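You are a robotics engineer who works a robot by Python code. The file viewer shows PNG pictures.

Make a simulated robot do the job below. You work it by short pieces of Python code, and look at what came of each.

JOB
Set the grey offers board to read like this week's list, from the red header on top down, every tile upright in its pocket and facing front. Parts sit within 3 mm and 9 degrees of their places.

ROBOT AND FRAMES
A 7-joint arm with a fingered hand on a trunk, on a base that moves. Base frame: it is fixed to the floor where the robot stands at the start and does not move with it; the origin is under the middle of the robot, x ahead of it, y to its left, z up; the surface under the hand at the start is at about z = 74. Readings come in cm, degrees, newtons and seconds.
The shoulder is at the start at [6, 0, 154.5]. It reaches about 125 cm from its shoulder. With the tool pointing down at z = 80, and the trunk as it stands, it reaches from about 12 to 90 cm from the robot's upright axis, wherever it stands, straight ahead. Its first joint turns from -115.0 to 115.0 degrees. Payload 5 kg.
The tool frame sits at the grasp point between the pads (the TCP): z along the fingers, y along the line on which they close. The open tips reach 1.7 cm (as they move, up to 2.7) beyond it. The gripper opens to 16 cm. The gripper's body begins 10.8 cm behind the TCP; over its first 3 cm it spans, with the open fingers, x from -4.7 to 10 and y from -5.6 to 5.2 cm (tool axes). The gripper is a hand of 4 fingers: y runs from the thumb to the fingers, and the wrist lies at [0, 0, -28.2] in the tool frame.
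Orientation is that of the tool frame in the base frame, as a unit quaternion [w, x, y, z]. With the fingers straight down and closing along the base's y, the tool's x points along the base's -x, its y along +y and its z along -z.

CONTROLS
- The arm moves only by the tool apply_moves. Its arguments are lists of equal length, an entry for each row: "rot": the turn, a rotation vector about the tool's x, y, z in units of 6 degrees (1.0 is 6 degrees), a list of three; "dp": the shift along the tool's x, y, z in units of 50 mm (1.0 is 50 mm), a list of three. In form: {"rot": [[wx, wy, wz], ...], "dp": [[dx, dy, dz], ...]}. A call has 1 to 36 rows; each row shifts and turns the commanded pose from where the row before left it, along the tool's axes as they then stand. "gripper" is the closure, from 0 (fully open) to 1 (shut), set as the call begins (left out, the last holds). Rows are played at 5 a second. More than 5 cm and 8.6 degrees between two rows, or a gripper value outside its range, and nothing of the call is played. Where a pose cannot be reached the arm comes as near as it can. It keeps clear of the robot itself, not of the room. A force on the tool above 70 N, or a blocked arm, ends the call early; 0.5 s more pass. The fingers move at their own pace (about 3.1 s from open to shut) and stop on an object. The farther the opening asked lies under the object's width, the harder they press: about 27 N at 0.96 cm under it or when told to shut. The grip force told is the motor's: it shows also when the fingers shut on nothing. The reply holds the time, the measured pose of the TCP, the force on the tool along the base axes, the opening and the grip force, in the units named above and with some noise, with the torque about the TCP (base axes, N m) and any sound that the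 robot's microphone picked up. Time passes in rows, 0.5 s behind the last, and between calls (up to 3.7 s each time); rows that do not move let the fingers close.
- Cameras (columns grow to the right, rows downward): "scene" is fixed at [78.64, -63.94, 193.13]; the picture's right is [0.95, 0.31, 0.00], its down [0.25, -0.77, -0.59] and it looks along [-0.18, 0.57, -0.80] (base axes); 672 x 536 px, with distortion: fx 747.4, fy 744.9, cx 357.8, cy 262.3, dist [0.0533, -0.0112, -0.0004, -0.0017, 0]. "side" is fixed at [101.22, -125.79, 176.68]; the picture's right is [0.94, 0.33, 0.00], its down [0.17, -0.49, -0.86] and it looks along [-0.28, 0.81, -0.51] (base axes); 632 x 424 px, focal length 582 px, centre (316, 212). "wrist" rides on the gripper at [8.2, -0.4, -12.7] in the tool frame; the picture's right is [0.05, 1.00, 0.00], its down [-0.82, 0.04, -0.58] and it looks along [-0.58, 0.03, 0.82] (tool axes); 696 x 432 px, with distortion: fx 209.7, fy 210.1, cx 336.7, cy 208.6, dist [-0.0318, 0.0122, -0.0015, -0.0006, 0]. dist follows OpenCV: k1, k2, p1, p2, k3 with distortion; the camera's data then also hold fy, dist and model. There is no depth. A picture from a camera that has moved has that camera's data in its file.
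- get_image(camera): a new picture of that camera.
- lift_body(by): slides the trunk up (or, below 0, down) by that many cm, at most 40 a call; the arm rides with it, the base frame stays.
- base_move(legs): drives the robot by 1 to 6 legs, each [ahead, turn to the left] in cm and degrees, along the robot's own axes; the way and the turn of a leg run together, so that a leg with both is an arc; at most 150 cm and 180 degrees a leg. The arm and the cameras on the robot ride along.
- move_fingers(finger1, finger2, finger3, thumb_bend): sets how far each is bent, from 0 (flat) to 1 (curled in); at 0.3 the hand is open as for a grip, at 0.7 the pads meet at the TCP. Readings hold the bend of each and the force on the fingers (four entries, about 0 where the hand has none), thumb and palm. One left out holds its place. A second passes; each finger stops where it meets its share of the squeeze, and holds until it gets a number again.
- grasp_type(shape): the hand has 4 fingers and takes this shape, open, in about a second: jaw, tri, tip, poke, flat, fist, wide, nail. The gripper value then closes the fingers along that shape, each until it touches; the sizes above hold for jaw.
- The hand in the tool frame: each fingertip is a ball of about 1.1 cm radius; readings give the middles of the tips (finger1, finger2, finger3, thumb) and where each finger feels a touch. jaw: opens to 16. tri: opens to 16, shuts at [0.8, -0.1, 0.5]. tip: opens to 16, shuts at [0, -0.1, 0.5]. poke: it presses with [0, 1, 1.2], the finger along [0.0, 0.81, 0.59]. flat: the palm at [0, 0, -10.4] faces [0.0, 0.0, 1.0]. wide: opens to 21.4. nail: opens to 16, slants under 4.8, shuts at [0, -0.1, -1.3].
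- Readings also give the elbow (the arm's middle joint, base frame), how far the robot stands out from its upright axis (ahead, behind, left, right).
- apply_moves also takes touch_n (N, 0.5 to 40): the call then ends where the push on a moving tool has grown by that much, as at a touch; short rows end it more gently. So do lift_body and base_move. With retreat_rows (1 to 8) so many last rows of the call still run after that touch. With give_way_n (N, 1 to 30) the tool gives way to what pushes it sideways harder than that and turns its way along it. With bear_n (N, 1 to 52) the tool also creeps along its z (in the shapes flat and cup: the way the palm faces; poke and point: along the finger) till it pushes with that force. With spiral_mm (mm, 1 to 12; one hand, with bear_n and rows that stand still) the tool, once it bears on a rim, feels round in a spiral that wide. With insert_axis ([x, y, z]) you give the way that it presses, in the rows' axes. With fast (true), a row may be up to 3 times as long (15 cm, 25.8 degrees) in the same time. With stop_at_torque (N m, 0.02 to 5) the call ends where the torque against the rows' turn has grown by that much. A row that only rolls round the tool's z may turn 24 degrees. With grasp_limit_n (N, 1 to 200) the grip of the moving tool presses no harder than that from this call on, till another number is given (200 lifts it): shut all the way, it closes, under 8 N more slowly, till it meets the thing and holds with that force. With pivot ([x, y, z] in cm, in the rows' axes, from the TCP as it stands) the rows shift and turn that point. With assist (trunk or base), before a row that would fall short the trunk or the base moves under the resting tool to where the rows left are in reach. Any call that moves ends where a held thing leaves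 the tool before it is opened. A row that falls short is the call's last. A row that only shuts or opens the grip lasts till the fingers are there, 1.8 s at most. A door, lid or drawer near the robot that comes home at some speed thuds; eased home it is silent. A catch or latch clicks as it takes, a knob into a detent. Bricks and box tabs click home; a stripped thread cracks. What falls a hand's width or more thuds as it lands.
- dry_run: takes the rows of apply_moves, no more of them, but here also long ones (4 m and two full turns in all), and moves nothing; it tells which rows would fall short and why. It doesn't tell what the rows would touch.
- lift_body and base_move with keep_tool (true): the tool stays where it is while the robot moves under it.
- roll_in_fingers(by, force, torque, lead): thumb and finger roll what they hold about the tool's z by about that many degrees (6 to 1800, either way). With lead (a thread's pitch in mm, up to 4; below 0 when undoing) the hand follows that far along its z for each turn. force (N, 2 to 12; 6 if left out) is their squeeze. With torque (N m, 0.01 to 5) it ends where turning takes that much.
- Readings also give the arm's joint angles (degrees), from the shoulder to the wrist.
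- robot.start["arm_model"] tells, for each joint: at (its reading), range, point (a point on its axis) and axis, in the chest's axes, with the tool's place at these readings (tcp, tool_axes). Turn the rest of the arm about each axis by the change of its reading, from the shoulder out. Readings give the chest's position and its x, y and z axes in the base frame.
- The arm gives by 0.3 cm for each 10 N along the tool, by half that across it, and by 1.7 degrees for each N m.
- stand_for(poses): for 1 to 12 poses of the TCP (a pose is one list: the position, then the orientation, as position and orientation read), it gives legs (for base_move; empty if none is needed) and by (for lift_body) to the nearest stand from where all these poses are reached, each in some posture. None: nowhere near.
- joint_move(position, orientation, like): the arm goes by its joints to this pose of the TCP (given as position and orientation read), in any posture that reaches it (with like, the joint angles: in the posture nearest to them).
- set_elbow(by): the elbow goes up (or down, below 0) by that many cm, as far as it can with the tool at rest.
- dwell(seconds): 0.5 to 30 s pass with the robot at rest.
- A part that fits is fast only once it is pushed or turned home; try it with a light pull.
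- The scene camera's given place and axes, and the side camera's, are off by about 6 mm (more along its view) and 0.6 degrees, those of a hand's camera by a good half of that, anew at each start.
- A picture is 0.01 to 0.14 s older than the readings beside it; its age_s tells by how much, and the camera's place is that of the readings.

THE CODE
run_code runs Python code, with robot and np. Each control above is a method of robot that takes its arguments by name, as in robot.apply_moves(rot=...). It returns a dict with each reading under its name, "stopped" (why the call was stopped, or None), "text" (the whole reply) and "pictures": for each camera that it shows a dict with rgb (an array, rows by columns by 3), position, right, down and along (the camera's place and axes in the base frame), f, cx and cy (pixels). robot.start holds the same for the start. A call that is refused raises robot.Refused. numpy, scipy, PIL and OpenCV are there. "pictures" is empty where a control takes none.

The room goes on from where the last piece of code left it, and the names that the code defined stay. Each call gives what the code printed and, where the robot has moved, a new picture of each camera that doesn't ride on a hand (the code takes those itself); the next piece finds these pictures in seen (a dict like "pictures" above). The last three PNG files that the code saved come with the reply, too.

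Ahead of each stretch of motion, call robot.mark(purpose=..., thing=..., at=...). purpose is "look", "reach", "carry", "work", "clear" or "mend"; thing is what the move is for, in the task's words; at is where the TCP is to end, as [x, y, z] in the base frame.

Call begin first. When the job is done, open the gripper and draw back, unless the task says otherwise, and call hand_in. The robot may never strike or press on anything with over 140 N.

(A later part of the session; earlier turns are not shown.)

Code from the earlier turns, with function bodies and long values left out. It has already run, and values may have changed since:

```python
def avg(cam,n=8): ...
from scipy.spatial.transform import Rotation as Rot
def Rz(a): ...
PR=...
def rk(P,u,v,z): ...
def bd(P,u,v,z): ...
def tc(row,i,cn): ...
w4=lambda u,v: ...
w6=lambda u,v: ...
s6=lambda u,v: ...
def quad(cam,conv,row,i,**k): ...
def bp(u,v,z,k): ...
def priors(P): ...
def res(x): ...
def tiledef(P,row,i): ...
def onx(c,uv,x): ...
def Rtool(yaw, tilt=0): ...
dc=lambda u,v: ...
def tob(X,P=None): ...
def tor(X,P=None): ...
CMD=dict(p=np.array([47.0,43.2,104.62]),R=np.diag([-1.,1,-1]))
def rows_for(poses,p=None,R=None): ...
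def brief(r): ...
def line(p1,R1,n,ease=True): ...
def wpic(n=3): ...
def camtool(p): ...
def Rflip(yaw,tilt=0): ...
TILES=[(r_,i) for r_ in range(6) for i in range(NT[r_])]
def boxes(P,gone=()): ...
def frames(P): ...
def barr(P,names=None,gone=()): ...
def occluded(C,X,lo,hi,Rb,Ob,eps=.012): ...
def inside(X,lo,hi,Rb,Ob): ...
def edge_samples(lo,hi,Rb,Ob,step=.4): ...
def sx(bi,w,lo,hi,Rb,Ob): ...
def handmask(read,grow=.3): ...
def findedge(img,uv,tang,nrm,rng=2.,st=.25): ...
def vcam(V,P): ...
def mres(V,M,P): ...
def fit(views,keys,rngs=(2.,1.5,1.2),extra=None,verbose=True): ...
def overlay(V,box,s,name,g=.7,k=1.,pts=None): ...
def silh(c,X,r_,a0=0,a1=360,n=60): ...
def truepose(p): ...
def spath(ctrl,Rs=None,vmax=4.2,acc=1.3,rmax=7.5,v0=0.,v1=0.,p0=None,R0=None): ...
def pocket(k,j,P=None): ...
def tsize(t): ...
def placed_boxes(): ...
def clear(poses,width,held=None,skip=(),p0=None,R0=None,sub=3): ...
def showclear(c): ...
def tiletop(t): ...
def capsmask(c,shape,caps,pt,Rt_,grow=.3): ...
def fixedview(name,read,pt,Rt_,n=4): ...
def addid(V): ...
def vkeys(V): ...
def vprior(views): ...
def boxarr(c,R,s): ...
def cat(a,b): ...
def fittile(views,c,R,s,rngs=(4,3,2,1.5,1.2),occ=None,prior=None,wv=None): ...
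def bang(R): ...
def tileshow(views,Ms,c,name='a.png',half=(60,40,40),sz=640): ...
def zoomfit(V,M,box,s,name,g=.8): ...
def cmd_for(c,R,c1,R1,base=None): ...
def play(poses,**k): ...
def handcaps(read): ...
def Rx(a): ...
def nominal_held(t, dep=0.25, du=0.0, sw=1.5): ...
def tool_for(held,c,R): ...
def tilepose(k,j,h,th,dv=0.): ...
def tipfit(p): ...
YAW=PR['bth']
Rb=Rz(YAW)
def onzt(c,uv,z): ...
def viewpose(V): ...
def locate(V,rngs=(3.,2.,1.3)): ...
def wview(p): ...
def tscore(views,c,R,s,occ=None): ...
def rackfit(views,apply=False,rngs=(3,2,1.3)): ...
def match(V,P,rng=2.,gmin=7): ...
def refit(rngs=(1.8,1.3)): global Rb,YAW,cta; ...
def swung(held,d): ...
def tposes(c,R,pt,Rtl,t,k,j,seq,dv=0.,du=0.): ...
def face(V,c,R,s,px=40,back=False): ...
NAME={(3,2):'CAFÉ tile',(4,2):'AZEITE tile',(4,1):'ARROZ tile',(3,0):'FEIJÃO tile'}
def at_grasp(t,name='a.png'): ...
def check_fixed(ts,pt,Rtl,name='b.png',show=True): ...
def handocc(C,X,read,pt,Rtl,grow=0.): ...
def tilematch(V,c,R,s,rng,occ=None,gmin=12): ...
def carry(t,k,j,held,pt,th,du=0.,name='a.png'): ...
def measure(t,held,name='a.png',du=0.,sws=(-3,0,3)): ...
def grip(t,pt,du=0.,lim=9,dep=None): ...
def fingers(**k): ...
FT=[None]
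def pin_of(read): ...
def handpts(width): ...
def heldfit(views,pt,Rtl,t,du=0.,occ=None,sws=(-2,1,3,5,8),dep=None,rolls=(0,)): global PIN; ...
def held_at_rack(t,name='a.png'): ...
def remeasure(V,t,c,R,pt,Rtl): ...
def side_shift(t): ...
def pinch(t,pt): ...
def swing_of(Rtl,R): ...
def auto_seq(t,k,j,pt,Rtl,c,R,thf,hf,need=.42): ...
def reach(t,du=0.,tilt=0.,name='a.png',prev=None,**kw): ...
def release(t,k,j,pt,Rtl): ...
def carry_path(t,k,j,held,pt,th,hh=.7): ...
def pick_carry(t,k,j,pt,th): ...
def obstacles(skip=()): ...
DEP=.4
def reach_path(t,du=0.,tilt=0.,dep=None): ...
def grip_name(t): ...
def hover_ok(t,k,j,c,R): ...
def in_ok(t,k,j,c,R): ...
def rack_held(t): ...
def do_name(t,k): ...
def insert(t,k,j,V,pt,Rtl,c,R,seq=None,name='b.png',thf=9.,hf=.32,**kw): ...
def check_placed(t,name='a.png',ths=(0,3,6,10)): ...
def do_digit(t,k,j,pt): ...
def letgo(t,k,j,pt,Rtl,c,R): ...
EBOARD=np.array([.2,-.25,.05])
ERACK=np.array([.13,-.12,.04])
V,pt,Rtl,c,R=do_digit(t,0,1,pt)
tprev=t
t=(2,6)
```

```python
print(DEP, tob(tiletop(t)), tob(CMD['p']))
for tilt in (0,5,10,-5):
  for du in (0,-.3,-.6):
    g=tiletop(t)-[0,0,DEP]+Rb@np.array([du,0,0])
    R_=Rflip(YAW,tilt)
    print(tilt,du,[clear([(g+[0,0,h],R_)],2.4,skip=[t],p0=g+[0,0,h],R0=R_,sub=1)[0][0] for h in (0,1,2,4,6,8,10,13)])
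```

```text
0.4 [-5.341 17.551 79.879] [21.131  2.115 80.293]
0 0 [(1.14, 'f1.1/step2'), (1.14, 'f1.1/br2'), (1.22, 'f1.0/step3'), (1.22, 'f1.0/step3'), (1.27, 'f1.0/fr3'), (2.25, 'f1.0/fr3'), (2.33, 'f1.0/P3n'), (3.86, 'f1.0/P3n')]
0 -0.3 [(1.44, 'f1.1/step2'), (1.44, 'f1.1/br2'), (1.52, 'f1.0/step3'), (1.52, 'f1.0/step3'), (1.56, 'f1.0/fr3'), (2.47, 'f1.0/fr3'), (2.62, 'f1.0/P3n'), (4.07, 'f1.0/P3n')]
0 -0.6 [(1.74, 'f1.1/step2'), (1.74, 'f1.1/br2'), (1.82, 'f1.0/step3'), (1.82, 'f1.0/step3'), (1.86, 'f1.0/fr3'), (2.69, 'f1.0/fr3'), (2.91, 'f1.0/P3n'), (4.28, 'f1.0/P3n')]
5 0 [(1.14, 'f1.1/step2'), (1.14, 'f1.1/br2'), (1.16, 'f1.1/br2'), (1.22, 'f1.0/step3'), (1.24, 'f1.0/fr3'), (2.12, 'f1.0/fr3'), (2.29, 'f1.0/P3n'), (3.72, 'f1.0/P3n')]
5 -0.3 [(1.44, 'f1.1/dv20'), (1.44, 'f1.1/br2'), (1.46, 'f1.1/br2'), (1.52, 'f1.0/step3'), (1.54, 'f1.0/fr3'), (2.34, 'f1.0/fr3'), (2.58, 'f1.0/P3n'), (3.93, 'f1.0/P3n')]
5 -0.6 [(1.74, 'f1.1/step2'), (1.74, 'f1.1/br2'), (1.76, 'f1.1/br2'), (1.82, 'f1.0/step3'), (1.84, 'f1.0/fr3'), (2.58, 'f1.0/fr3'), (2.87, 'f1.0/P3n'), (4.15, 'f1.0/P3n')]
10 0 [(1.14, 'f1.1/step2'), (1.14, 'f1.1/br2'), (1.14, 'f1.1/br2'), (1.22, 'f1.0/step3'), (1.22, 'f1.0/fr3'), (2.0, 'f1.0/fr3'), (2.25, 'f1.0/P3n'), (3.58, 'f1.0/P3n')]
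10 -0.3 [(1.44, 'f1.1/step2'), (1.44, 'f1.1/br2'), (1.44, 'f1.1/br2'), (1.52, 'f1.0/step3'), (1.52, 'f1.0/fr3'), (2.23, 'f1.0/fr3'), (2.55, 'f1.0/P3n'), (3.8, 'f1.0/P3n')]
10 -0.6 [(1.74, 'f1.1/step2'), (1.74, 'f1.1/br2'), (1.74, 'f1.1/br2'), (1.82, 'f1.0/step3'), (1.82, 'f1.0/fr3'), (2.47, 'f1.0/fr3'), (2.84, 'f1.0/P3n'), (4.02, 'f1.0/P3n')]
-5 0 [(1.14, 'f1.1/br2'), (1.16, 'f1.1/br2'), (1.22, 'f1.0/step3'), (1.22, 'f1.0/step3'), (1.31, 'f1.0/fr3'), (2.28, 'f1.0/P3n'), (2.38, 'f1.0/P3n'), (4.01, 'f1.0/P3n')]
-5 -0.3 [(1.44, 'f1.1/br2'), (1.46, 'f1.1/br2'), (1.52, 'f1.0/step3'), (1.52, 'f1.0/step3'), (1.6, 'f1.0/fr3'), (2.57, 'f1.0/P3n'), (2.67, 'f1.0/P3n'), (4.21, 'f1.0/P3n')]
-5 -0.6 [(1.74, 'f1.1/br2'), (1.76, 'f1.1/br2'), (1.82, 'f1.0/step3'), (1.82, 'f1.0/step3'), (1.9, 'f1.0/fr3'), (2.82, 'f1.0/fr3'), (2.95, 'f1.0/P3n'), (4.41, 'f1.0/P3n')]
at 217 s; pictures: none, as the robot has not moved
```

```python
def reach_path2(t,du=0.,tilt=0.):
    g=tiletop(t)-[0,0,DEP]+Rb@np.array([du,0,0]); gc=g-Rb@ERACK; p0=CMD['p']; b0=tob(p0); b1=tob(gc); cand=[]
    for up0 in (5,7):
        for v1 in (-1.5,1,):
            for z1 in (88,90,92):
                for u2,v2 in ((-7,6),(-9,8),(-5,9),(-7,12)):
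                    for z2 in (89,92,95):
                        for up1,ul in ((7,0),(8,-.5),(10,-.8),(12,-.8)):
                            ctrl=[bd(PR,*a) for a in (b0+[0,-.4,up0],[13,v1,z1],[u2,v2,z2],b1+[ul,0,up1])]+[gc]
                            cand.append((np.linalg.norm(np.diff(np.vstack([p0]+ctrl),axis=0),axis=1).sum(),ctrl))
    print(len(cand))
    for i,(L,ctrl) in enumerate(sorted(cand,key=lambda a:a[0])):
        path=spath(ctrl,[(.1,CMD['R']),(.75,Rflip(YAW,tilt))],vmax=4.6)
        X=np.array([a for a,b in path]); d0=np.linalg.norm(X-p0,axis=1); d0=np.r_[0,d0[:-1]]; d1=np.linalg.norm(X-gc,axis=1)
        low=X[:,2]<gc[2]+2.2; low[:len(low)//2]=False
        if not(abs(((X-gc)@Rb)[low,1]).max()<.2 and np.linalg.norm((X-gc)[low,:2],axis=1).max()<.45): continue
        cl=np.array([a[0][0] for a in clear(path,2.4,sub=2,skip=[t])])
        need=np.minimum(np.minimum(d0*.3-.45,.3+d1*.17),1.6)
        if (cl>need).all(): print(i,L,[tob(a).round(1).tolist() for a in ctrl]); return path,g,cl
    raise RuntimeError('no path')
import time; t0=time.time()
path,g,cl=reach_path2(t,-.15); print(time.time()-t0,len(path),cl); print(np.array([tob(a) for a,b in path]).round(1))
print([a[0] for a in clear(path,2.4,sub=2,skip=[t])])
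```

```text
576
0 49.40199237091291 [[21.1, 1.7, 85.3], [13.0, 1.0, 88.0], [-5.0, 9.0, 89.0], [-5.6, 17.7, 86.4], [-5.6, 17.7, 79.4]]
0.26965904235839844 17 [-0.1   0.42  1.18  2.52  4.49  3.84  3.84  3.01  2.28  2.97  2.66  2.38  1.88  1.47  1.44  1.42  1.42]
[[21.1  2.1 80.9]
 [20.9  1.9 82.6]
 [19.8  1.7 84.9]
 [17.8  1.4 86.4]
 [14.7  1.5 87.3]
 [10.7  2.4 87.9]
 [ 6.6  3.9 88.3]
 [ 2.6  5.6 88.6]
 [-1.   7.7 88.6]
 [-3.7  9.9 88.5]
 [-5.1 12.2 88. ]
 [-5.4 14.5 87.3]
 [-5.5 16.2 85.6]
 [-5.6 17.3 83.1]
 [-5.6 17.6 81.1]
 [-5.6 17.7 79.8]
 [-5.6 17.7 79.4]]
[(-0.1, 'th.1/P11'), (0.42, 'th.0/P11'), (1.18, 'th.0/P11'), (2.52, 'th.0/P11'), (4.49, 'th.0/P1n'), (3.84, 'th.0/P1n'), (3.84, 'th.0/P1n'), (3.01, 'th.0/P2n'), (2.28, 'th.0/P2n'), (2.97, 'th.0/P2n'), (2.66, 'f1.0/P2n'), (2.38, 'f1.0/P2n'), (1.88, 'f1.0/fr3'), (1.47, 'f1.0/step3'), (1.44, 'f1.1/br2'), (1.42, 'f1.1/br2'), (1.42, 'f1.1/br2')]
at 217 s; pictures: none, as the robot has not moved
```

```python
d=robot.dry_run(**rows_for(path))['text']; assert d.startswith('every row'),d
robot.mark(purpose='reach',thing=NAME[t],at=g.tolist())
r=play(path); print('  joints',r['joint angles'],r['fingertips']); assert r['stopped'] is None
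V,pt,Rtl=at_grasp(t,'a.png'); check_fixed([tprev],pt,Rtl)
```

```text
t=220.7 stop=None p=[50.55, 11.02, 79.47] F=[-0.5, -0.3, -0.5] T=[-0.01, 0.0, 0.02] w=4.33 gf=0.0
  joints [-4.0, 86.9, 9.0, 104.5, 39.0, -14.6, 81.5] [[2.99, 2.48, 0.62], [-0.05, 2.41, 0.71], [-3.03, 2.34, 0.63], [-0.04, -2.5, 0.44]]
grasp off [-0.139  0.075 -0.398] err [ 0.141 -0.045  0.042] rot [-0.091 -0.115 -0.04 ] 340 0.2
  placed digit tile 7 off [0.03 0.06 0.08] ang [-0.   0.2  0.6]
at 221 s; pictures: scene, side, a.png, b.png
```

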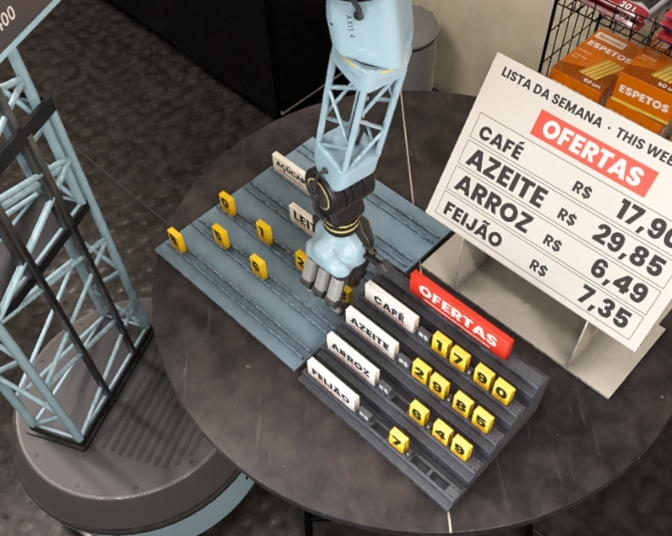

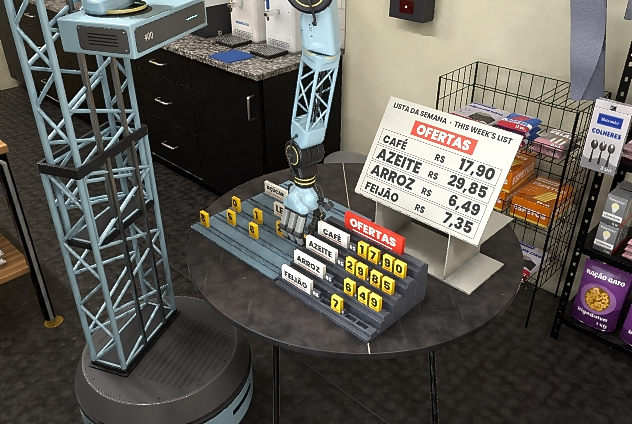

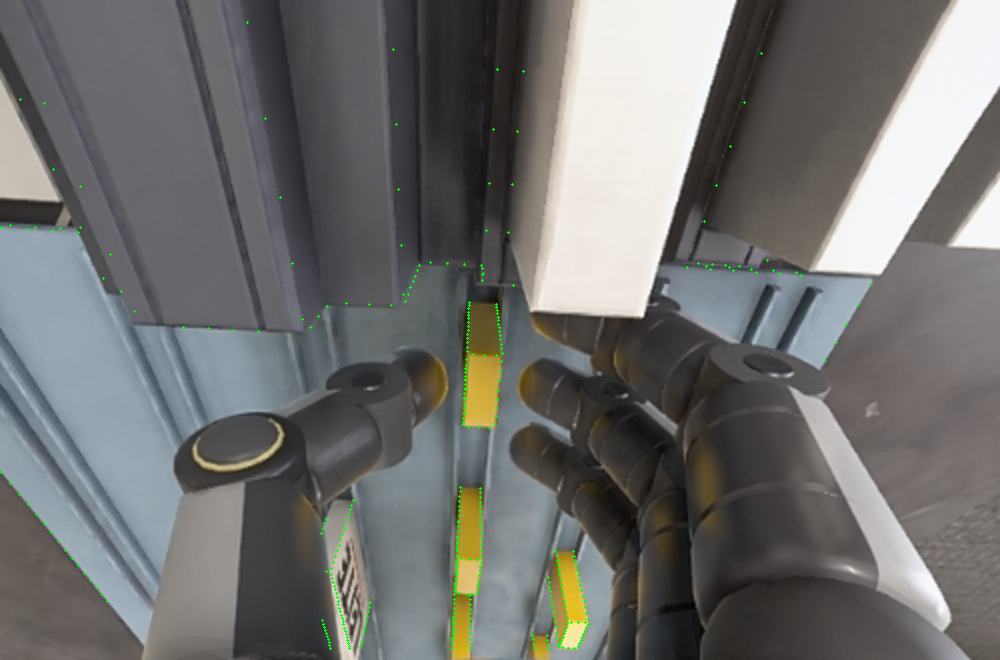

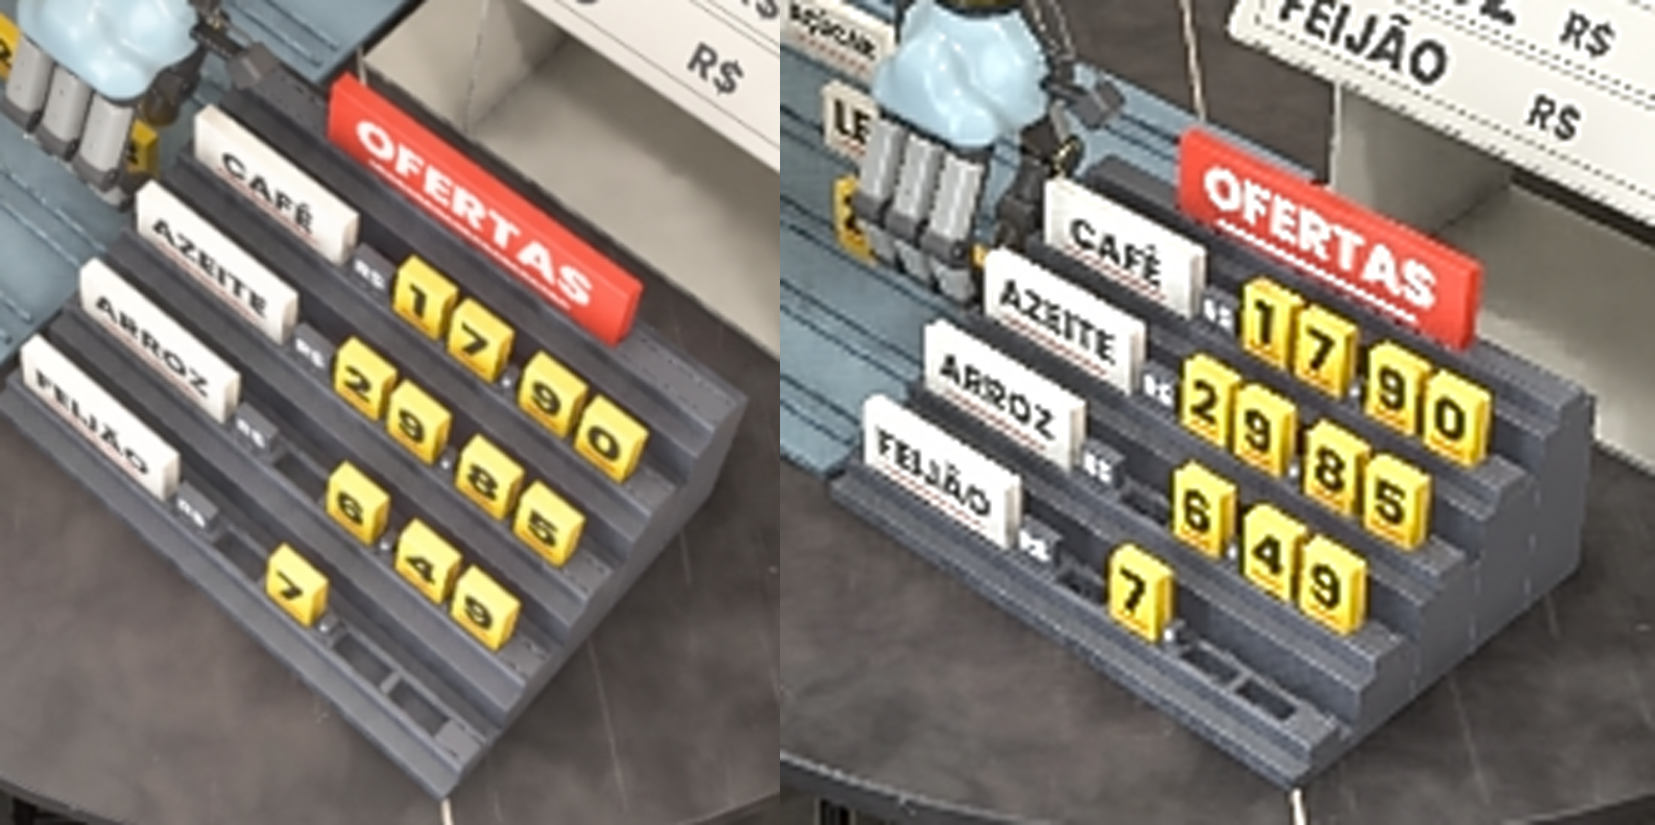

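```python
def carry_path2(t,k,j,held,pt,th,hh=.7):
    ph,Rh=tool_for(held,*tilepose(k,j,PR['rh']+hh,th)); pe=ph-Rb@EBOARD; p0=CMD['p']; b0=tob(p0); b1=tob(pe); E0=pt-p0; cand=[]
    for up0,ul in ((9,0),(11,0),(13,0)):
        for u1,v1 in ((-5,9),(-6,7),(-4,7),(-7,10)):
            for z1 in (91,93,95):
                for u2,v2 in ((12,0),(12,-2),(16,0),(16,-2)):
                    for z2 in (89,91,93):
                        for up1,fw in ((4,1.),(5,3.),(7,1.5)):
                            ctrl=[bd(PR,*a) for a in (b0+[ul,0,up0],[u1,v1,z1],[u2,v2,z2],b1+[0,-fw,up1])]+[pe]
                            cand.append((np.linalg.norm(np.diff(np.vstack([p0]+ctrl),axis=0),axis=1).sum(),ctrl))
    for i,(L,ctrl) in enumerate(sorted(cand,key=lambda a:a[0])):
        path=spath(ctrl,[(.3,CMD['R']),(.8,Rh)],vmax=4.6); X=np.array([a for a,b in path]); n=len(X)
        low=(X[:,2]<p0[2]+2.)&(np.arange(n)<n//2)
        if np.linalg.norm((X-p0)[low,:2],axis=1).max()>=.25: continue
        s=np.linspace(0,1,n)[:,None]; tp=[(a+e,b) for (a,b),e in zip(path,E0*(1-s)+s*(Rb@EBOARD))]
        cl=clear(tp,.6,held,p0=pt,sub=2); ch=np.array([a[0][0] for a in cl]); ctl=np.array([a[1][0] for a in cl])
        d0=np.linalg.norm(X-p0,axis=1); d0=np.r_[0,d0[:-1]]; d1=np.linalg.norm(X-pe,axis=1)
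        need=np.minimum(np.minimum(d0*.3-.2,.35+d1*.12),1.4)
        if (ctl>need).all() and (ch>np.minimum(need,1.35)-.15).all(): print(i,L,[tob(a).round(1).tolist() for a in ctrl]); return path,ph,cl
        if i>250: break
    print(cl); raise RuntimeError('no path')
r=pinch(t,pt); assert r['finger forces'][4]>1.8
held,pt=rack_held(t)
path,ph,cl=carry_path2(t,0,2,held,pt,9.5); print(len(path),cl)
```

```text
t=221.9 stop=None p=[50.53, 11.04, 79.5] F=[0.0, 0.1, -0.4] T=[-0.01, 0.01, 0.01] w=3.71 gf=2.8 
   [0.63, 0.69, 0.63, 0.69] [0.0, 3.1, 0.0, 0.0, 3.4, 0.0] [[2.99, 2.48, 0.62], [0.04, 1.35, 0.4], [-3.03, 2.34, 0.63], [0.04, -1.73, 0.53]]
  held [ 0.072 -0.039  4.764] sw [ 0.321 -0.197 -0.084] [0.04  0.029 0.067] [(4044, 0.3), (3963, -1.7), (3959, -2.1), (3950, -2.2), (3610, -0.2)]
4 56.01793171469896 [[-5.6, 17.7, 88.4], [-5.0, 9.0, 91.0], [16.0, -0.0, 91.0], [25.7, 0.8, 85.9], [25.7, 1.8, 81.9]]
18 [[(1.31, 'f1.1/br2'), (0.36, 'tile/plate')], [(1.32, 'f1.1/br2'), (1.56, 'tile/plate')], [(1.37, 'f1.0/step3'), (3.83, 'tile/step3')], [(2.03, 'f1.0/fr3'), (3.74, 'tile/step3')], [(2.89, 'f1.0/P2n'), (3.71, 'tile/fr3')], [(3.59, 'f1.0/P2n'), (3.94, 'tile/fr3')], [(4.37, 'f1.0/P2n'), (2.79, 'tile/P2n')], [(4.19, 'th.0/P2n'), (2.35, 'tile/P2n')], [(4.7, 'th.0/P2n'), (3.35, 'tile/P1n')], [(6.03, 'th.0/P2n'), (3.65, 'tile/P1n')], [(6.55, 'th.0/P1n'), (4.32, 'tile/P1n')], [(6.96, 'th.0/P1n'), (5.03, 'tile/P1n')], [(6.13, 'th.0/P11'), (4.19, 'tile/P01')], [(4.78, 'th.0/P11'), (2.53, 'tile/P01')], [(3.26, 'th.0/P12'), (0.89, 'tile/P01')], [(2.22, 'th.0/P12'), (1.18, 'tile/P01')], [(1.52, 'f3.0/P01'), (0.56, 'tile/cm0')], [(1.29, 'th.1/P12'), (0.58, 'tile/cm0')]]
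at 222 s; pictures: scene, side
```

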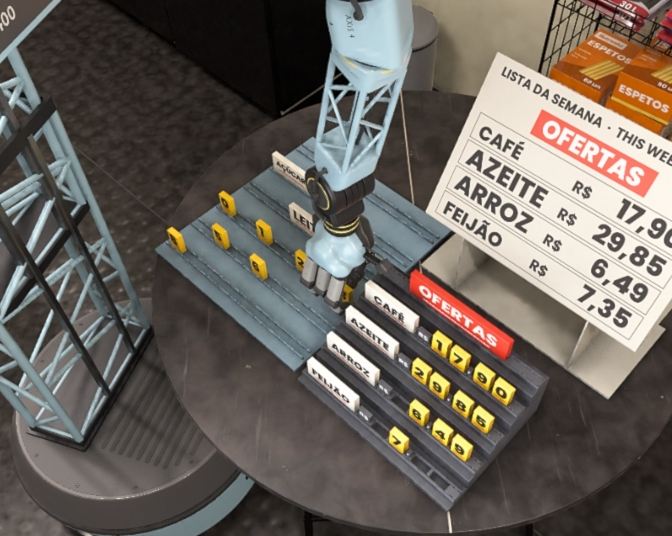

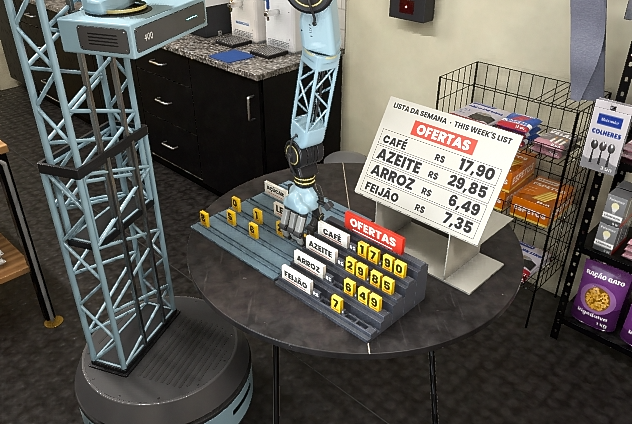

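```python
ph,Rh=tool_for(held,*tilepose(0,2,PR['rh']+.7,9.5)); pe=ph-Rb@EBOARD; p0=CMD['p']; b0=tob(p0); b1=tob(pe); E0=pt-p0
ctrl=[bd(PR,*a) for a in (b0+[-.2,0,9.5],[-5,9,91],[16,0,91],b1+[.3,-1.2,6.])]+[pe]
path=spath(ctrl,[(.3,CMD['R']),(.8,Rh)],vmax=4.6); n=len(path); s=np.linspace(0,1,n)[:,None]
tp=[(a+e,b) for (a,b),e in zip(path,E0*(1-s)+s*(Rb@EBOARD))]
cl=clear(tp,.6,held,p0=pt,sub=3); print(cl)
assert min(a[1][0] for a in cl[2:-2])>1.2 and min(a[0][0] for a in cl)>1.
d=robot.dry_run(**rows_for(path))['text']; assert d.startswith('every row'),d
robot.mark(purpose='carry',thing=NAME[t],at=(ph-[0,0,1.5]).tolist())
r=play(path); print('  joints',r['joint angles'],r['finger forces']); assert r['stopped'] is None
V,pt,Rtl,c,R=measure(t,held,'a.png',0.); print('   pocket',pocket(0,2))
hover_ok(t,0,2,c,R)
V,pt,Rtl,c,R=insert(t,0,2,V,pt,Rtl,c,R,thf=8.3,hf=.4)
```

```text
[[(1.32, 'f1.1/br2'), (0.28, 'tile/plate')], [(1.34, 'f1.1/br2'), (1.35, 'tile/plate')], [(1.44, 'f1.0/step3'), (3.68, 'tile/plate')], [(2.03, 'f1.0/fr3'), (3.87, 'tile/fr3')], [(3.08, 'f1.0/P2n'), (3.81, 'tile/fr3')], [(3.77, 'f1.0/P2n'), (3.99, 'tile/fr3')], [(4.43, 'f1.0/P2n'), (2.66, 'tile/P2n')], [(4.12, 'th.0/P2n'), (2.36, 'tile/P2n')], [(4.73, 'th.0/P2n'), (3.37, 'tile/P1n')], [(6.09, 'th.0/P2n'), (3.69, 'tile/P1n')], [(6.63, 'th.0/P1n'), (4.44, 'tile/P1n')], [(7.27, 'th.0/P11'), (5.36, 'tile/P1n')], [(6.49, 'th.0/P11'), (4.6, 'tile/P01')], [(5.25, 'th.0/P12'), (3.16, 'tile/P01')], [(3.46, 'th.0/P12'), (1.6, 'tile/P01')], [(2.23, 'th.0/P12'), (1.36, 'tile/cm0')], [(1.52, 'f3.0/P01'), (0.59, 'tile/cm0')], [(1.29, 'th.1/P12'), (0.6, 'tile/cm0')]]
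t=225.9 stop=None p=[72.05, -16.39, 82.06] F=[-1.0, -0.2, -0.3] T=[0.0, -0.01, 0.0] w=3.58 gf=4.4
  joints [17.6, 87.0, 0.5, 76.3, 25.7, 17.3, 74.3] [0.1, 4.2, 0.0, 0.0, 4.2, 0.0]
  loc 606 0.24 err [-0.096 -0.014  0.152] | tile [25.661  2.236 77.335] [ 6.489  1.12  -1.438] sd [0.031 0.035 0.063]
   tool [0.078 0.22  4.704] sw [-1.462 -1.048  0.125] [(5836, 6.5), (5835, 6.5), (5155, 12.2)]
   pocket [25.998  2.371 75.416]
  seq [[1.7, 7.4, 0.0], [1.5, 8.3, 0.0], [1.2, 8.3, 0.0], [0.8, 8.3, 0.0], [0.4, 8.3, 0.0]]
  clear [1.02, 1.05, 0.93, 0.75, 0.54] (0.13, 'th.1/P12')
t=227.3 stop=None p=[72.37, -16.74, 80.49] F=[-0.1, -0.4, 1.5] T=[0.02, -0.02, -0.03] w=3.58 gf=3.2
   [0.0, 3.1, 0.0, 0.1, 3.3, 0.0]
  loc 553 0.37 err [ 0.059 -0.243  0.138] | tile [26.22   2.269 75.823] [10.388 -1.113  1.866] sd [0.175 0.075 0.108]
   tool [0.156 0.166 4.693] sw [ 0.706 -0.036 -1.823] [(4738, 10.4), (4724, 10.3), (4715, 10.3)]
   off [ 0.222 -0.102  0.408]
at 227 s; pictures: scene, side, a.png, b.png
```

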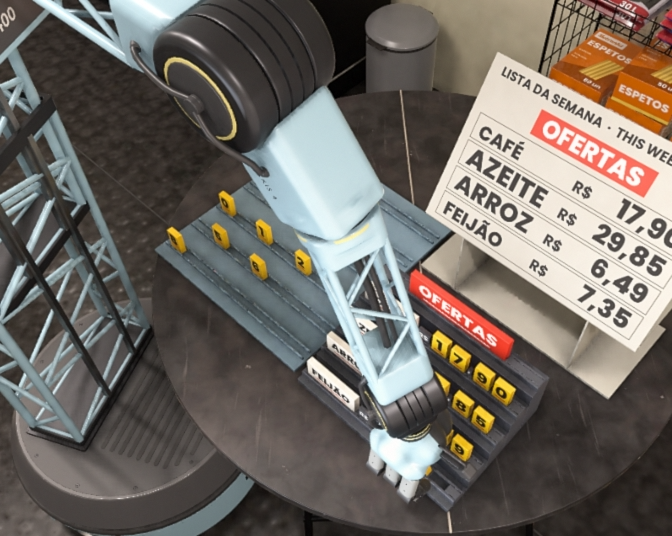

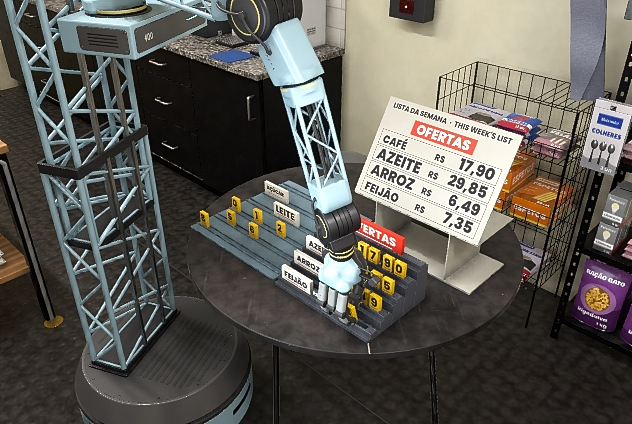

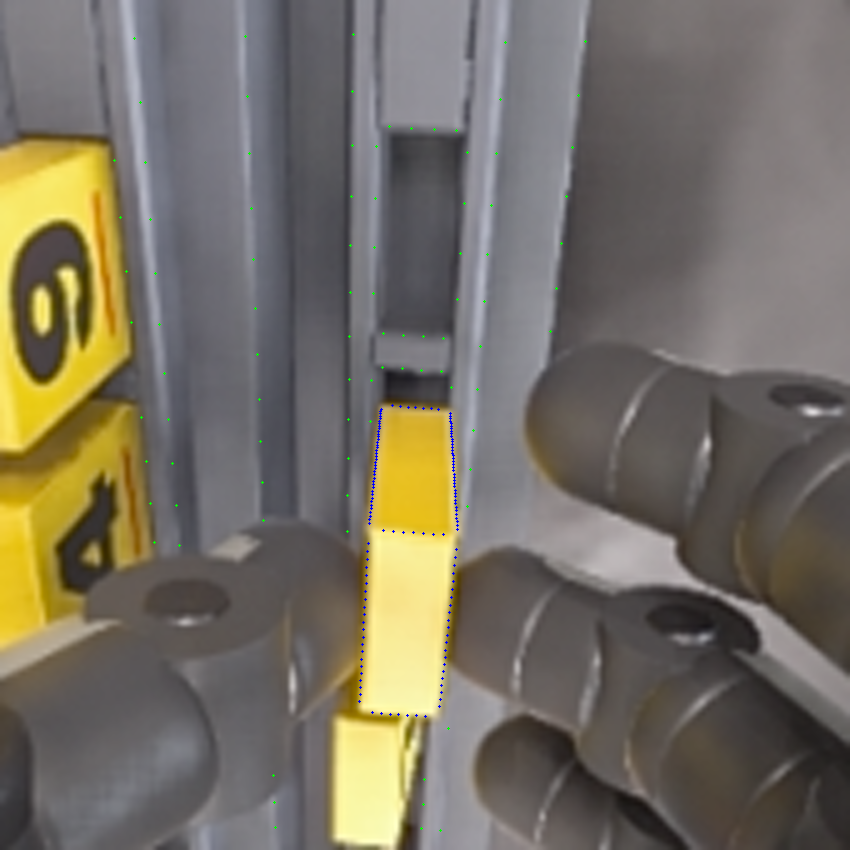

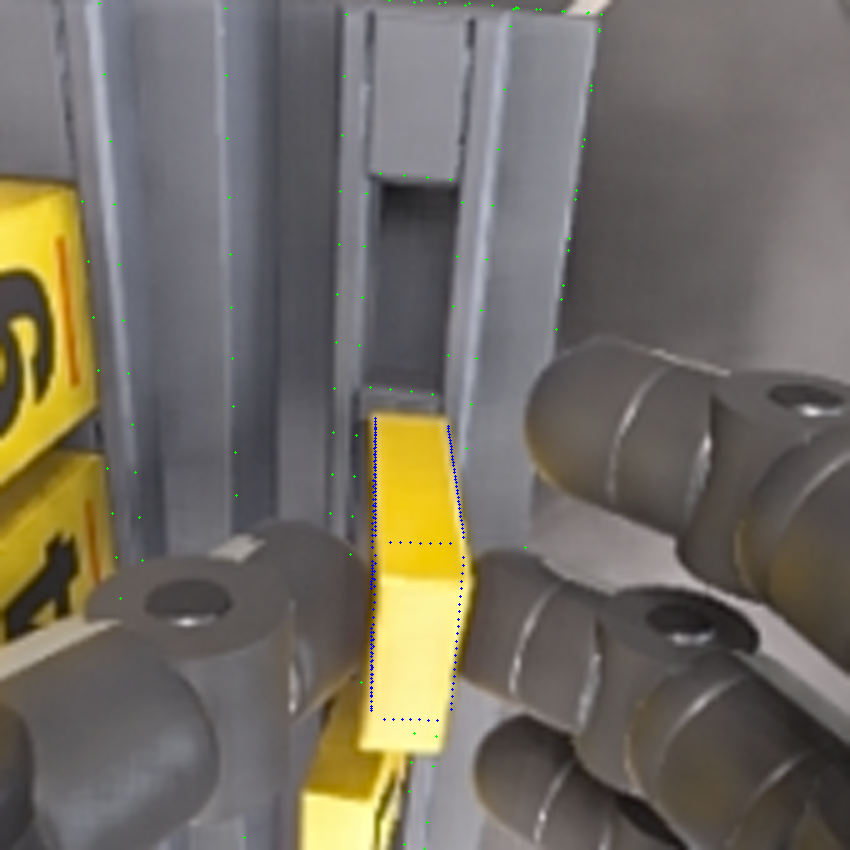

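```python
p=wpic()
from PIL import Image
Image.fromarray(p['rgb']).crop((250,60,450,290)).resize((1000,1150),Image.LANCZOS).save('a.png')
s1=robot.get_image(camera='scene')['pictures']['scene']['rgb']; s2=robot.get_image(camera='side')['pictures']['side']['rgb']
im=Image.new('RGB',(1600,800)); im.paste(Image.fromarray(s1).crop((370,420,470,520)).resize((800,800),Image.LANCZOS),(0,0)); im.paste(Image.fromarray(s2).crop((305,270,385,350)).resize((800,800),Image.LANCZOS),(800,0)); im.save('b.png')
```

```text
at 227 s; pictures: a.png, b.png
```

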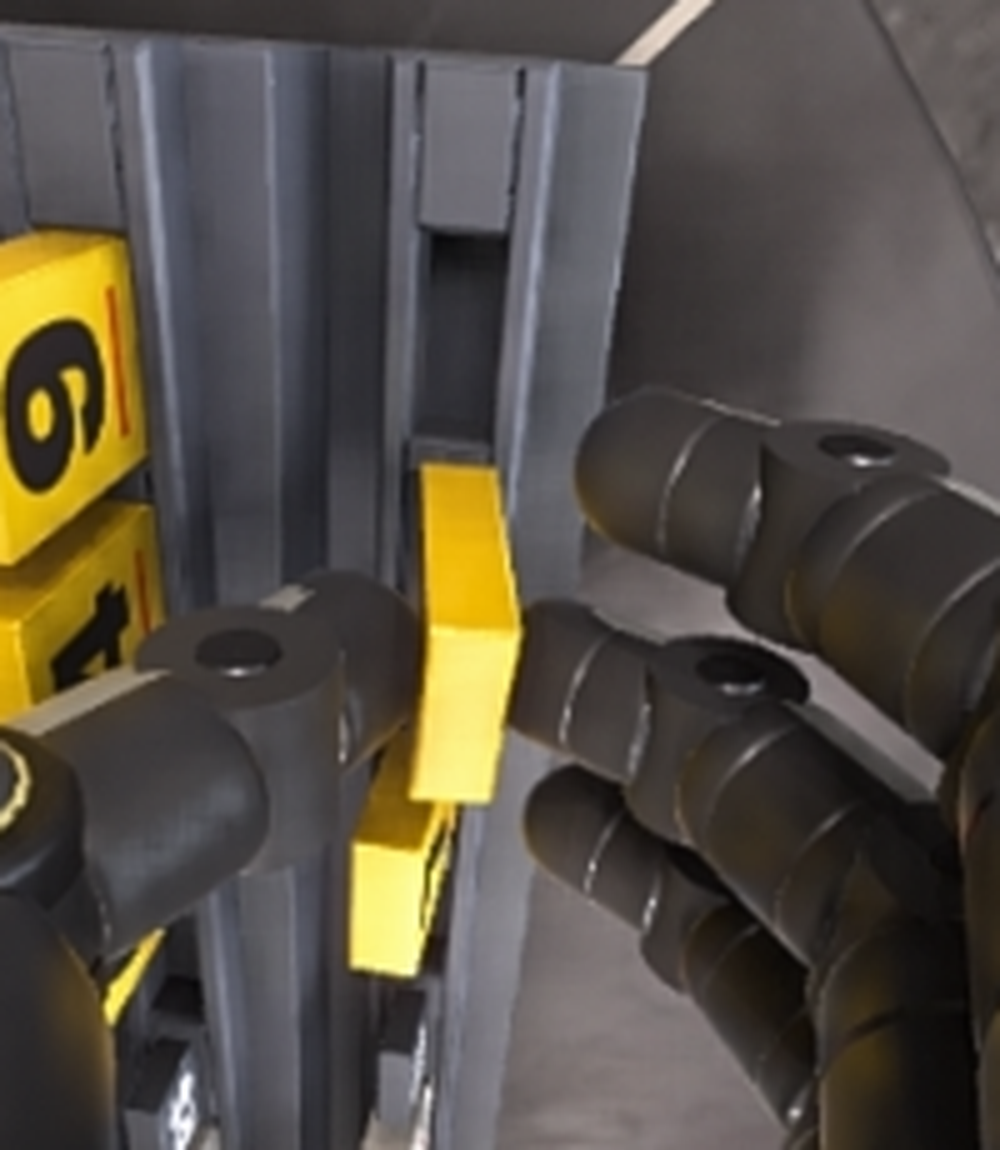

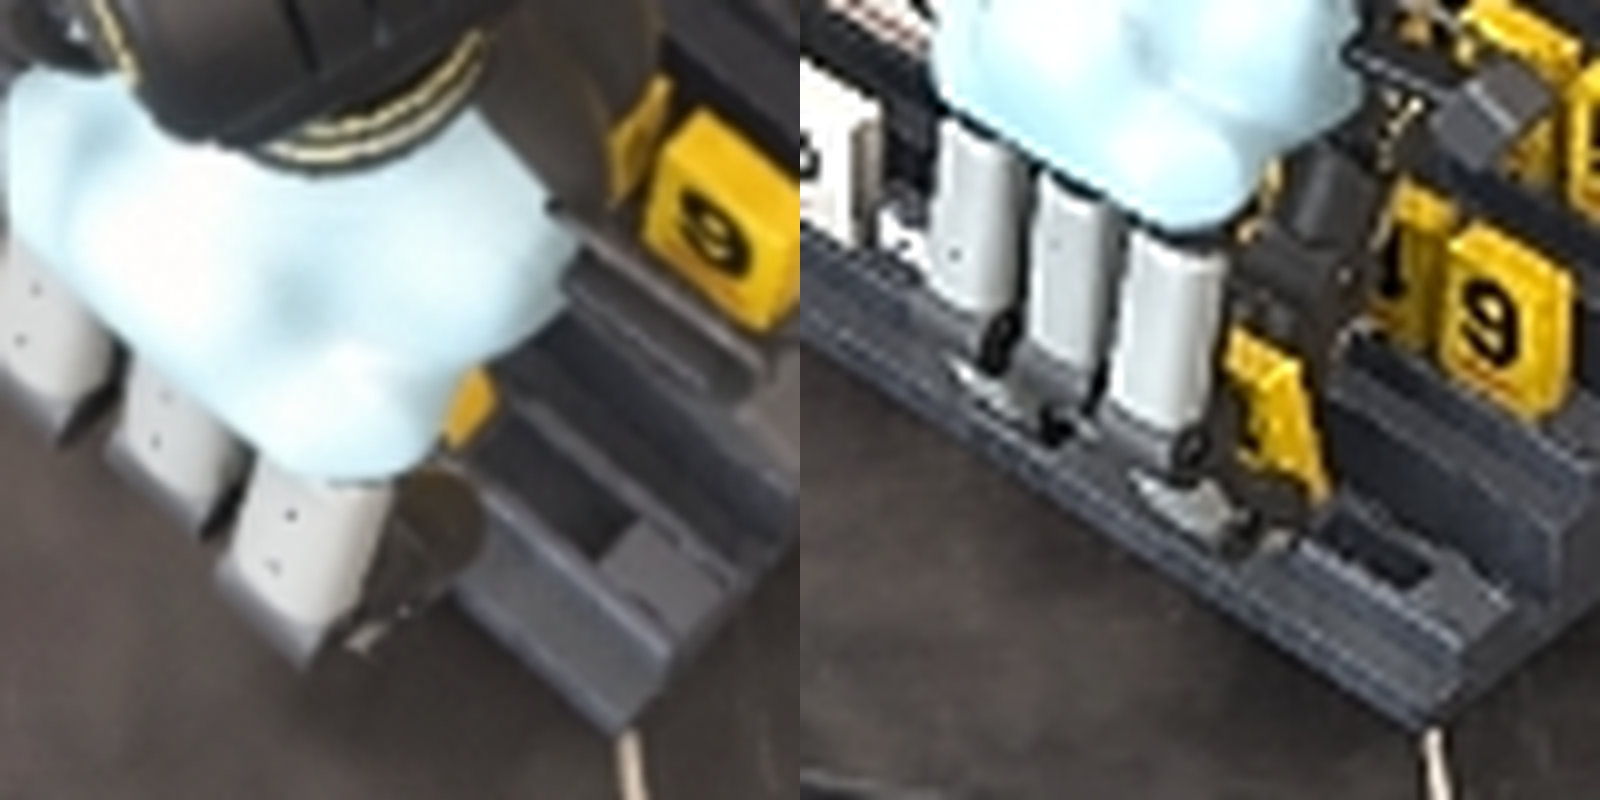

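```python
avg('wrist',2); p=wpic(); V=wview(p); V['only']='b'; ex=V['extra']; rd=p['read']
V['extra']=cat(ex,boxarr(c+[0,0,.5],R,tsize(t)+[1.,.5,0.3]))
pt,Rtl,n,e=locate(V,(3,2,1.3)); print(n,e,Rb.T@(pt-CMD['p']), tob(pt)); print({k:PR[k] for k in PR if k in('rh','dh','pw','sw','dv','dw')}, tsize(t))
occ=cat(barr(PR,gone=TILES)[1:],ex); pin=pin_of(rd); out=[]
def pr(c,R):
    ct_=(c-pt)@Rtl; Rr=Rtl.T@R
    return [(pin-ct_)@Rr[:,1]/.1]
for dz in (.6,.9,1.2,1.5):
  for ro in (0,-4,-8,-12):
    for du in (0,.3,.6):
      c0=bd(PR,*(pocket(0,2)+[du,-.05,dz])); R0=Rb@Rx(10)@Rot.from_euler('y',ro,degrees=True).as_matrix()
      c1,R1,sdv,Ms=fittile([V],c0,R0,tsize(t),rngs=(5,3,2,1.2),occ=occ,prior=pr)
      out.append((tscore([V],c1,R1,tsize(t),occ),c1,R1,sdv,Ms))
out.sort(key=lambda a:-a[0])
for a in out[:8]: print(int(a[0]),tob(a[1])-pocket(0,2),bang(a[2]),a[3], 'tool',(a[1]-pt)@Rtl)
zoomfit(V,out[0][4][0],(260,70,430,240),5,'a.png',.7)
print([ (n_,np.round(l,2).tolist(),np.round(h,2).tolist()) for n_,l,h in zip(*obstacles()[:3]) if n_ in ('dv00','dv01','dv02','dv03','cm0','fr0','br0','step0')])
```

```text
541 0.37 [ 0.062 -0.241  0.132] [25.986  1.644 80.467]
{'dw': np.float64(3.021959609772302), 'rh': np.float64(1.2353185812043201), 'pw': np.float64(3.2171679801335182)} [3.  1.2 5. ]
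6009 [ 0.306 -0.193  1.1  ] [10.567 -4.622  0.004] [0.043 0.035 0.073 0.357 0.365 0.502] tool [0.25  0.141 3.989]
6003 [ 0.303 -0.195  1.1  ] [10.546 -4.586  0.039] [0.033 0.032 0.068 0.339 0.323 0.505] tool [0.248 0.143 3.989]
6003 [ 0.302 -0.195  1.098] [10.546 -4.583  0.032] [0.033 0.032 0.068 0.339 0.323 0.505] tool [0.246 0.143 3.991]
5991 [ 0.303 -0.199  1.102] [10.506 -4.569  0.108] [0.033 0.032 0.068 0.333 0.324 0.506] tool [0.248 0.146 3.986]
5990 [ 0.302 -0.198  1.1  ] [10.506 -4.567  0.101] [0.033 0.032 0.068 0.333 0.324 0.506] tool [0.246 0.146 3.988]
5985 [ 0.301 -0.205  1.1  ] [10.456 -4.563  0.328] [0.029 0.03  0.067 0.315 0.309 0.497] tool [0.245 0.153 3.987]
5984 [ 0.304 -0.201  1.105] [10.48  -4.549  0.165] [0.033 0.031 0.068 0.325 0.325 0.507] tool [0.248 0.148 3.983]
5983 [ 0.302 -0.201  1.103] [10.481 -4.547  0.159] [0.033 0.031 0.068 0.325 0.325 0.507] tool [0.247 0.148 3.985]
[('step0', [0.0, 0.0, 74.4], [33.58, 4.81, 75.42]), ('fr0', [0.0, 1.2, 75.42], [33.58, 1.65, 76.65]), ('br0', [0.0, 3.1, 75.42], [33.58, 3.49, 76.65]), ('dv00', [0.0, 1.65, 75.42], [0.82, 3.1, 76.65]), ('dv01', [12.08, 1.65, 75.42], [15.79, 3.1, 76.65]), ('dv02', [19.01, 1.65, 75.42], [19.55, 3.1, 76.65]), ('dv03', [22.77, 1.65, 75.42], [24.39, 3.1, 76.65]), ('cm0', [23.19, 1.99, 76.65], [23.93, 2.76, 77.89])]
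at 227 s; pictures: a.png
```

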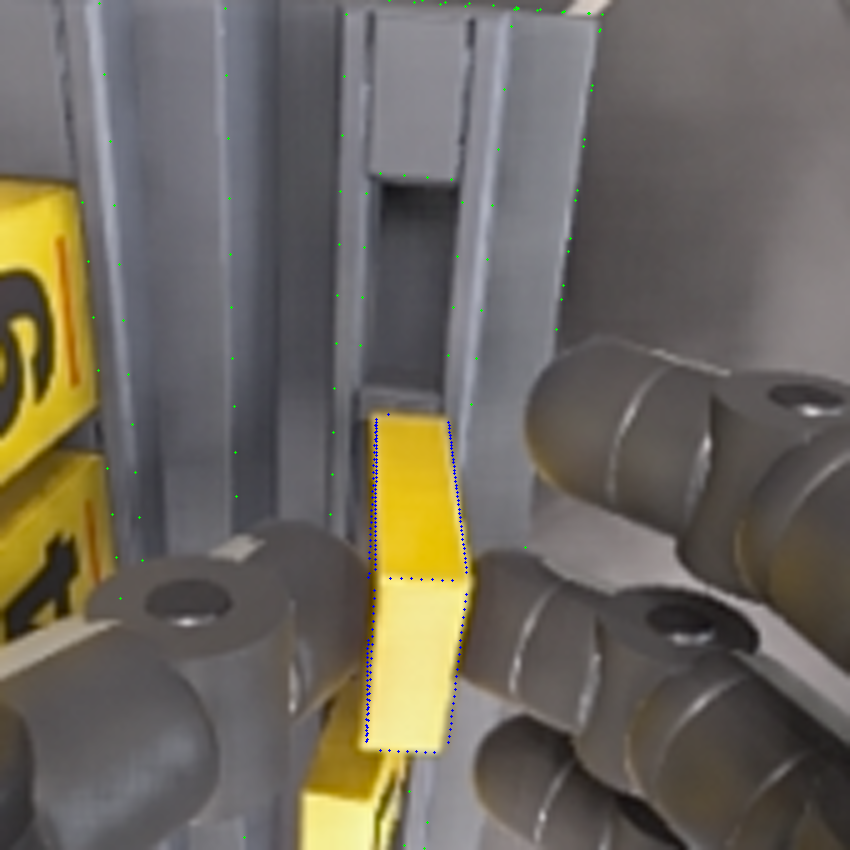

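```python
c,R=out[0][1],out[0][2]
V['extra']=cat(ex,boxarr(c,R,tsize(t)+[.2,.2,0]))
pt2,Rtl2,n,e=locate(V,(5,4,3,2,1.3)); print(n,e,Rb.T@(pt2-CMD['p']),np.degrees(Rot.from_matrix(Rb.T@Rtl2@CMD['R'].T@Rb).as_rotvec()))
print('reading',Rb.T@(np.array(rd['position'])-CMD['p']))
overlay(V,(60,20,520,330),3,'a.png',.7)
```

```text
558 0.37 [ 0.057 -0.248  0.147] [-0.191 -0.017 -0.017]
reading [ 0.047 -0.07   0.155]
at 227 s; pictures: a.png
```

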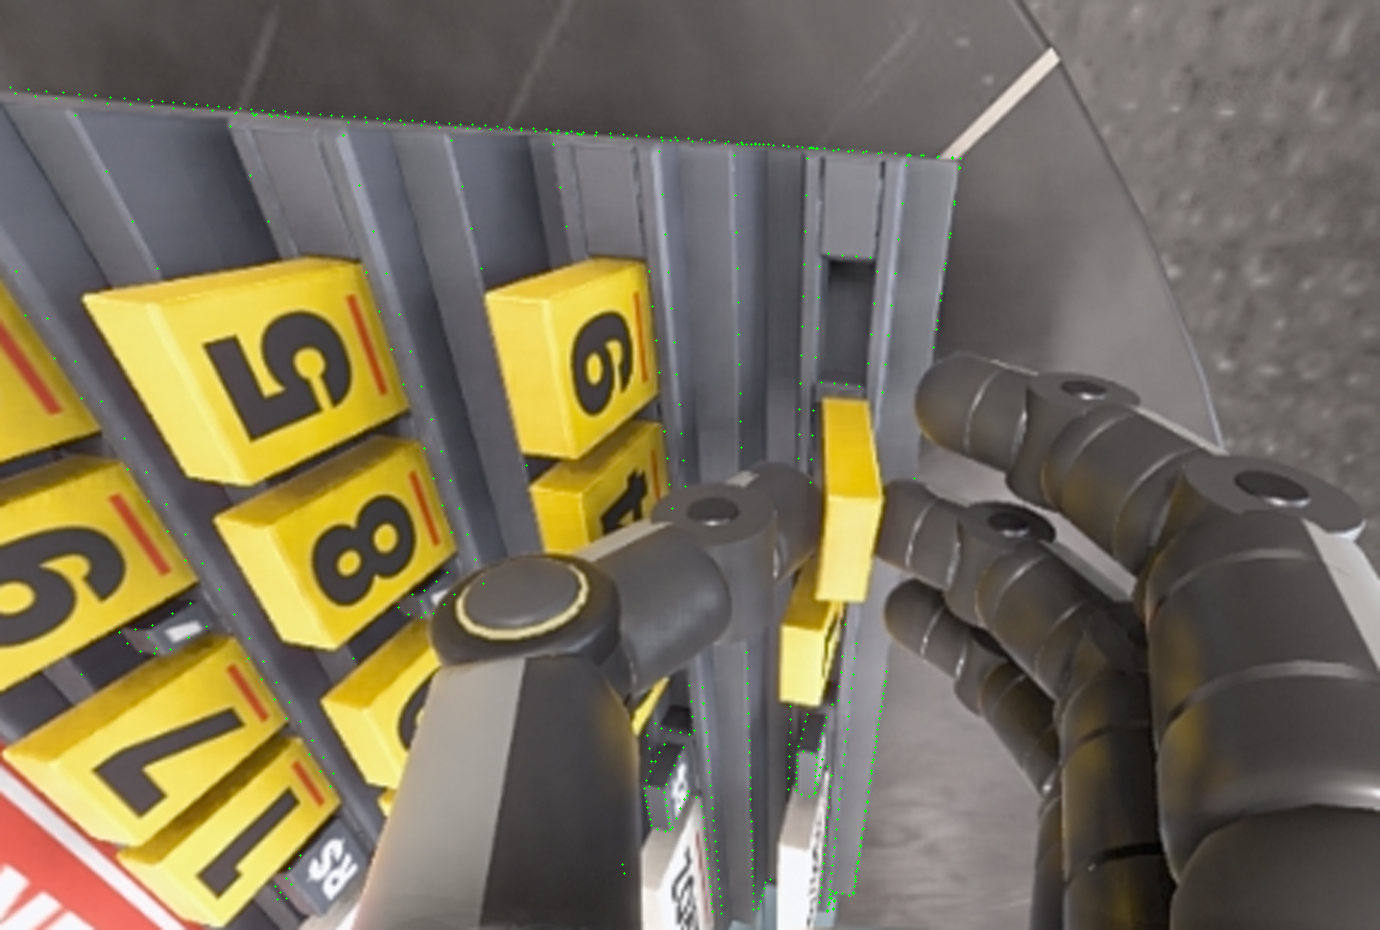

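```python
pt,Rtl=viewpose(V); PIN=pin; FT[0]=rd['fingertips']
held=((c-pt)@Rtl,Rtl.T@R,tsize(t)); print(held[0],np.degrees(Rot.from_matrix(held[1]@np.diag([1.,-1,-1])).as_rotvec()),PIN)
print('now',clear([(pt,Rtl)],.9,p0=pt,R0=Rtl,sub=1)[0][0],clear([(pt,Rtl)],2.,p0=pt,R0=Rtl,sub=1)[0][0])
for h in (1.65,1.2,.9,.7,.55):
  for th in (8.3,9.5,11):
    o=[]
    for d in (0,-3,-6,-9):
        p_,R_=tool_for(swung(held,d),*tilepose(0,2,h,th)); o.append((clear([(p_,R_)],.9,p0=p_,R0=R_,sub=1)[0][0],clear([(p_,R_)],2.,p0=p_,R0=R_,sub=1)[0][0][0]))
    print(h,th,o)
```

```text
[0.251 0.133 4.006] [ 0.899  3.581 -0.277] [0.    0.045 0.45 ]
now (0.75, 'th.1/P12') (0.35, 'th.1/P12')
1.65 8.3 [((0.53, 'th.1/P12'), 0.11), ((0.76, 'th.1/P12'), 0.32), ((0.87, 'f3.0/P01'), 0.51), ((0.83, 'f3.0/P01'), 0.48)]
1.65 9.5 [((0.69, 'th.1/P12'), 0.26), ((0.91, 'th.1/P12'), 0.47), ((0.93, 'f3.0/P01'), 0.58), ((0.89, 'f3.0/P01'), 0.54)]
1.65 11 [((0.87, 'th.1/P12'), 0.44), ((1.05, 'f3.0/P01'), 0.66), ((1.01, 'f3.0/P01'), 0.65), ((0.96, 'f3.0/P01'), 0.62)]
1.2 8.3 [((0.31, 'th.1/P12'), -0.1), ((0.56, 'th.1/P12'), 0.14), ((0.8, 'th.1/P12'), 0.38), ((0.83, 'f3.0/P01'), 0.47)]
1.2 9.5 [((0.47, 'th.1/P12'), 0.06), ((0.72, 'th.1/P12'), 0.3), ((0.93, 'f3.0/P01'), 0.53), ((0.89, 'f3.0/P01'), 0.54)]
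1.2 11 [((0.67, 'th.1/P12'), 0.26), ((0.92, 'th.1/P12'), 0.5), ((1.0, 'f3.0/P01'), 0.65), ((0.96, 'f3.0/P01'), 0.61)]
0.9 8.3 [((0.15, 'th.1/P12'), -0.25), ((0.41, 'th.1/P12'), 0.01), ((0.65, 'th.1/P12'), 0.24), ((0.8, 'f3.0/P01'), 0.45)]
0.9 9.5 [((0.31, 'th.1/P12'), -0.09), ((0.57, 'th.1/P12'), 0.16), ((0.81, 'th.1/P12'), 0.4), ((0.86, 'f3.0/P01'), 0.51)]
0.9 11 [((0.51, 'th.1/P12'), 0.11), ((0.77, 'th.1/P12'), 0.36), ((0.98, 'f3.0/P01'), 0.6), ((0.93, 'f3.0/P01'), 0.59)]
0.7 8.3 [((0.03, 'th.1/P12'), -0.36), ((0.3, 'th.1/P12'), -0.1), ((0.57, 'th.1/P12'), 0.17), ((0.79, 'f3.0/P01'), 0.4)]
0.7 9.5 [((0.2, 'th.1/P12'), -0.19), ((0.47, 'th.1/P12'), 0.07), ((0.73, 'th.1/P12'), 0.32), ((0.84, 'f3.0/P01'), 0.5)]
0.7 11 [((0.4, 'th.1/P12'), 0.01), ((0.67, 'th.1/P12'), 0.27), ((0.93, 'th.1/P12'), 0.52), ((0.91, 'f3.0/P01'), 0.57)]
0.55 8.3 [((-0.04, 'th.1/P12'), -0.41), ((0.22, 'th.1/P12'), -0.17), ((0.49, 'th.1/P12'), 0.09), ((0.76, 'th.1/P12'), 0.35)]
0.55 9.5 [((0.12, 'th.1/P12'), -0.25), ((0.39, 'th.1/P12'), -0.0), ((0.66, 'th.1/P12'), 0.26), ((0.83, 'f3.0/P01'), 0.48)]
0.55 11 [((0.32, 'th.1/P12'), -0.06), ((0.59, 'th.1/P12'), 0.2), ((0.86, 'th.1/P12'), 0.46), ((0.9, 'f3.0/P01'), 0.55)]
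at 227 s; pictures: none, as the robot has not moved
```

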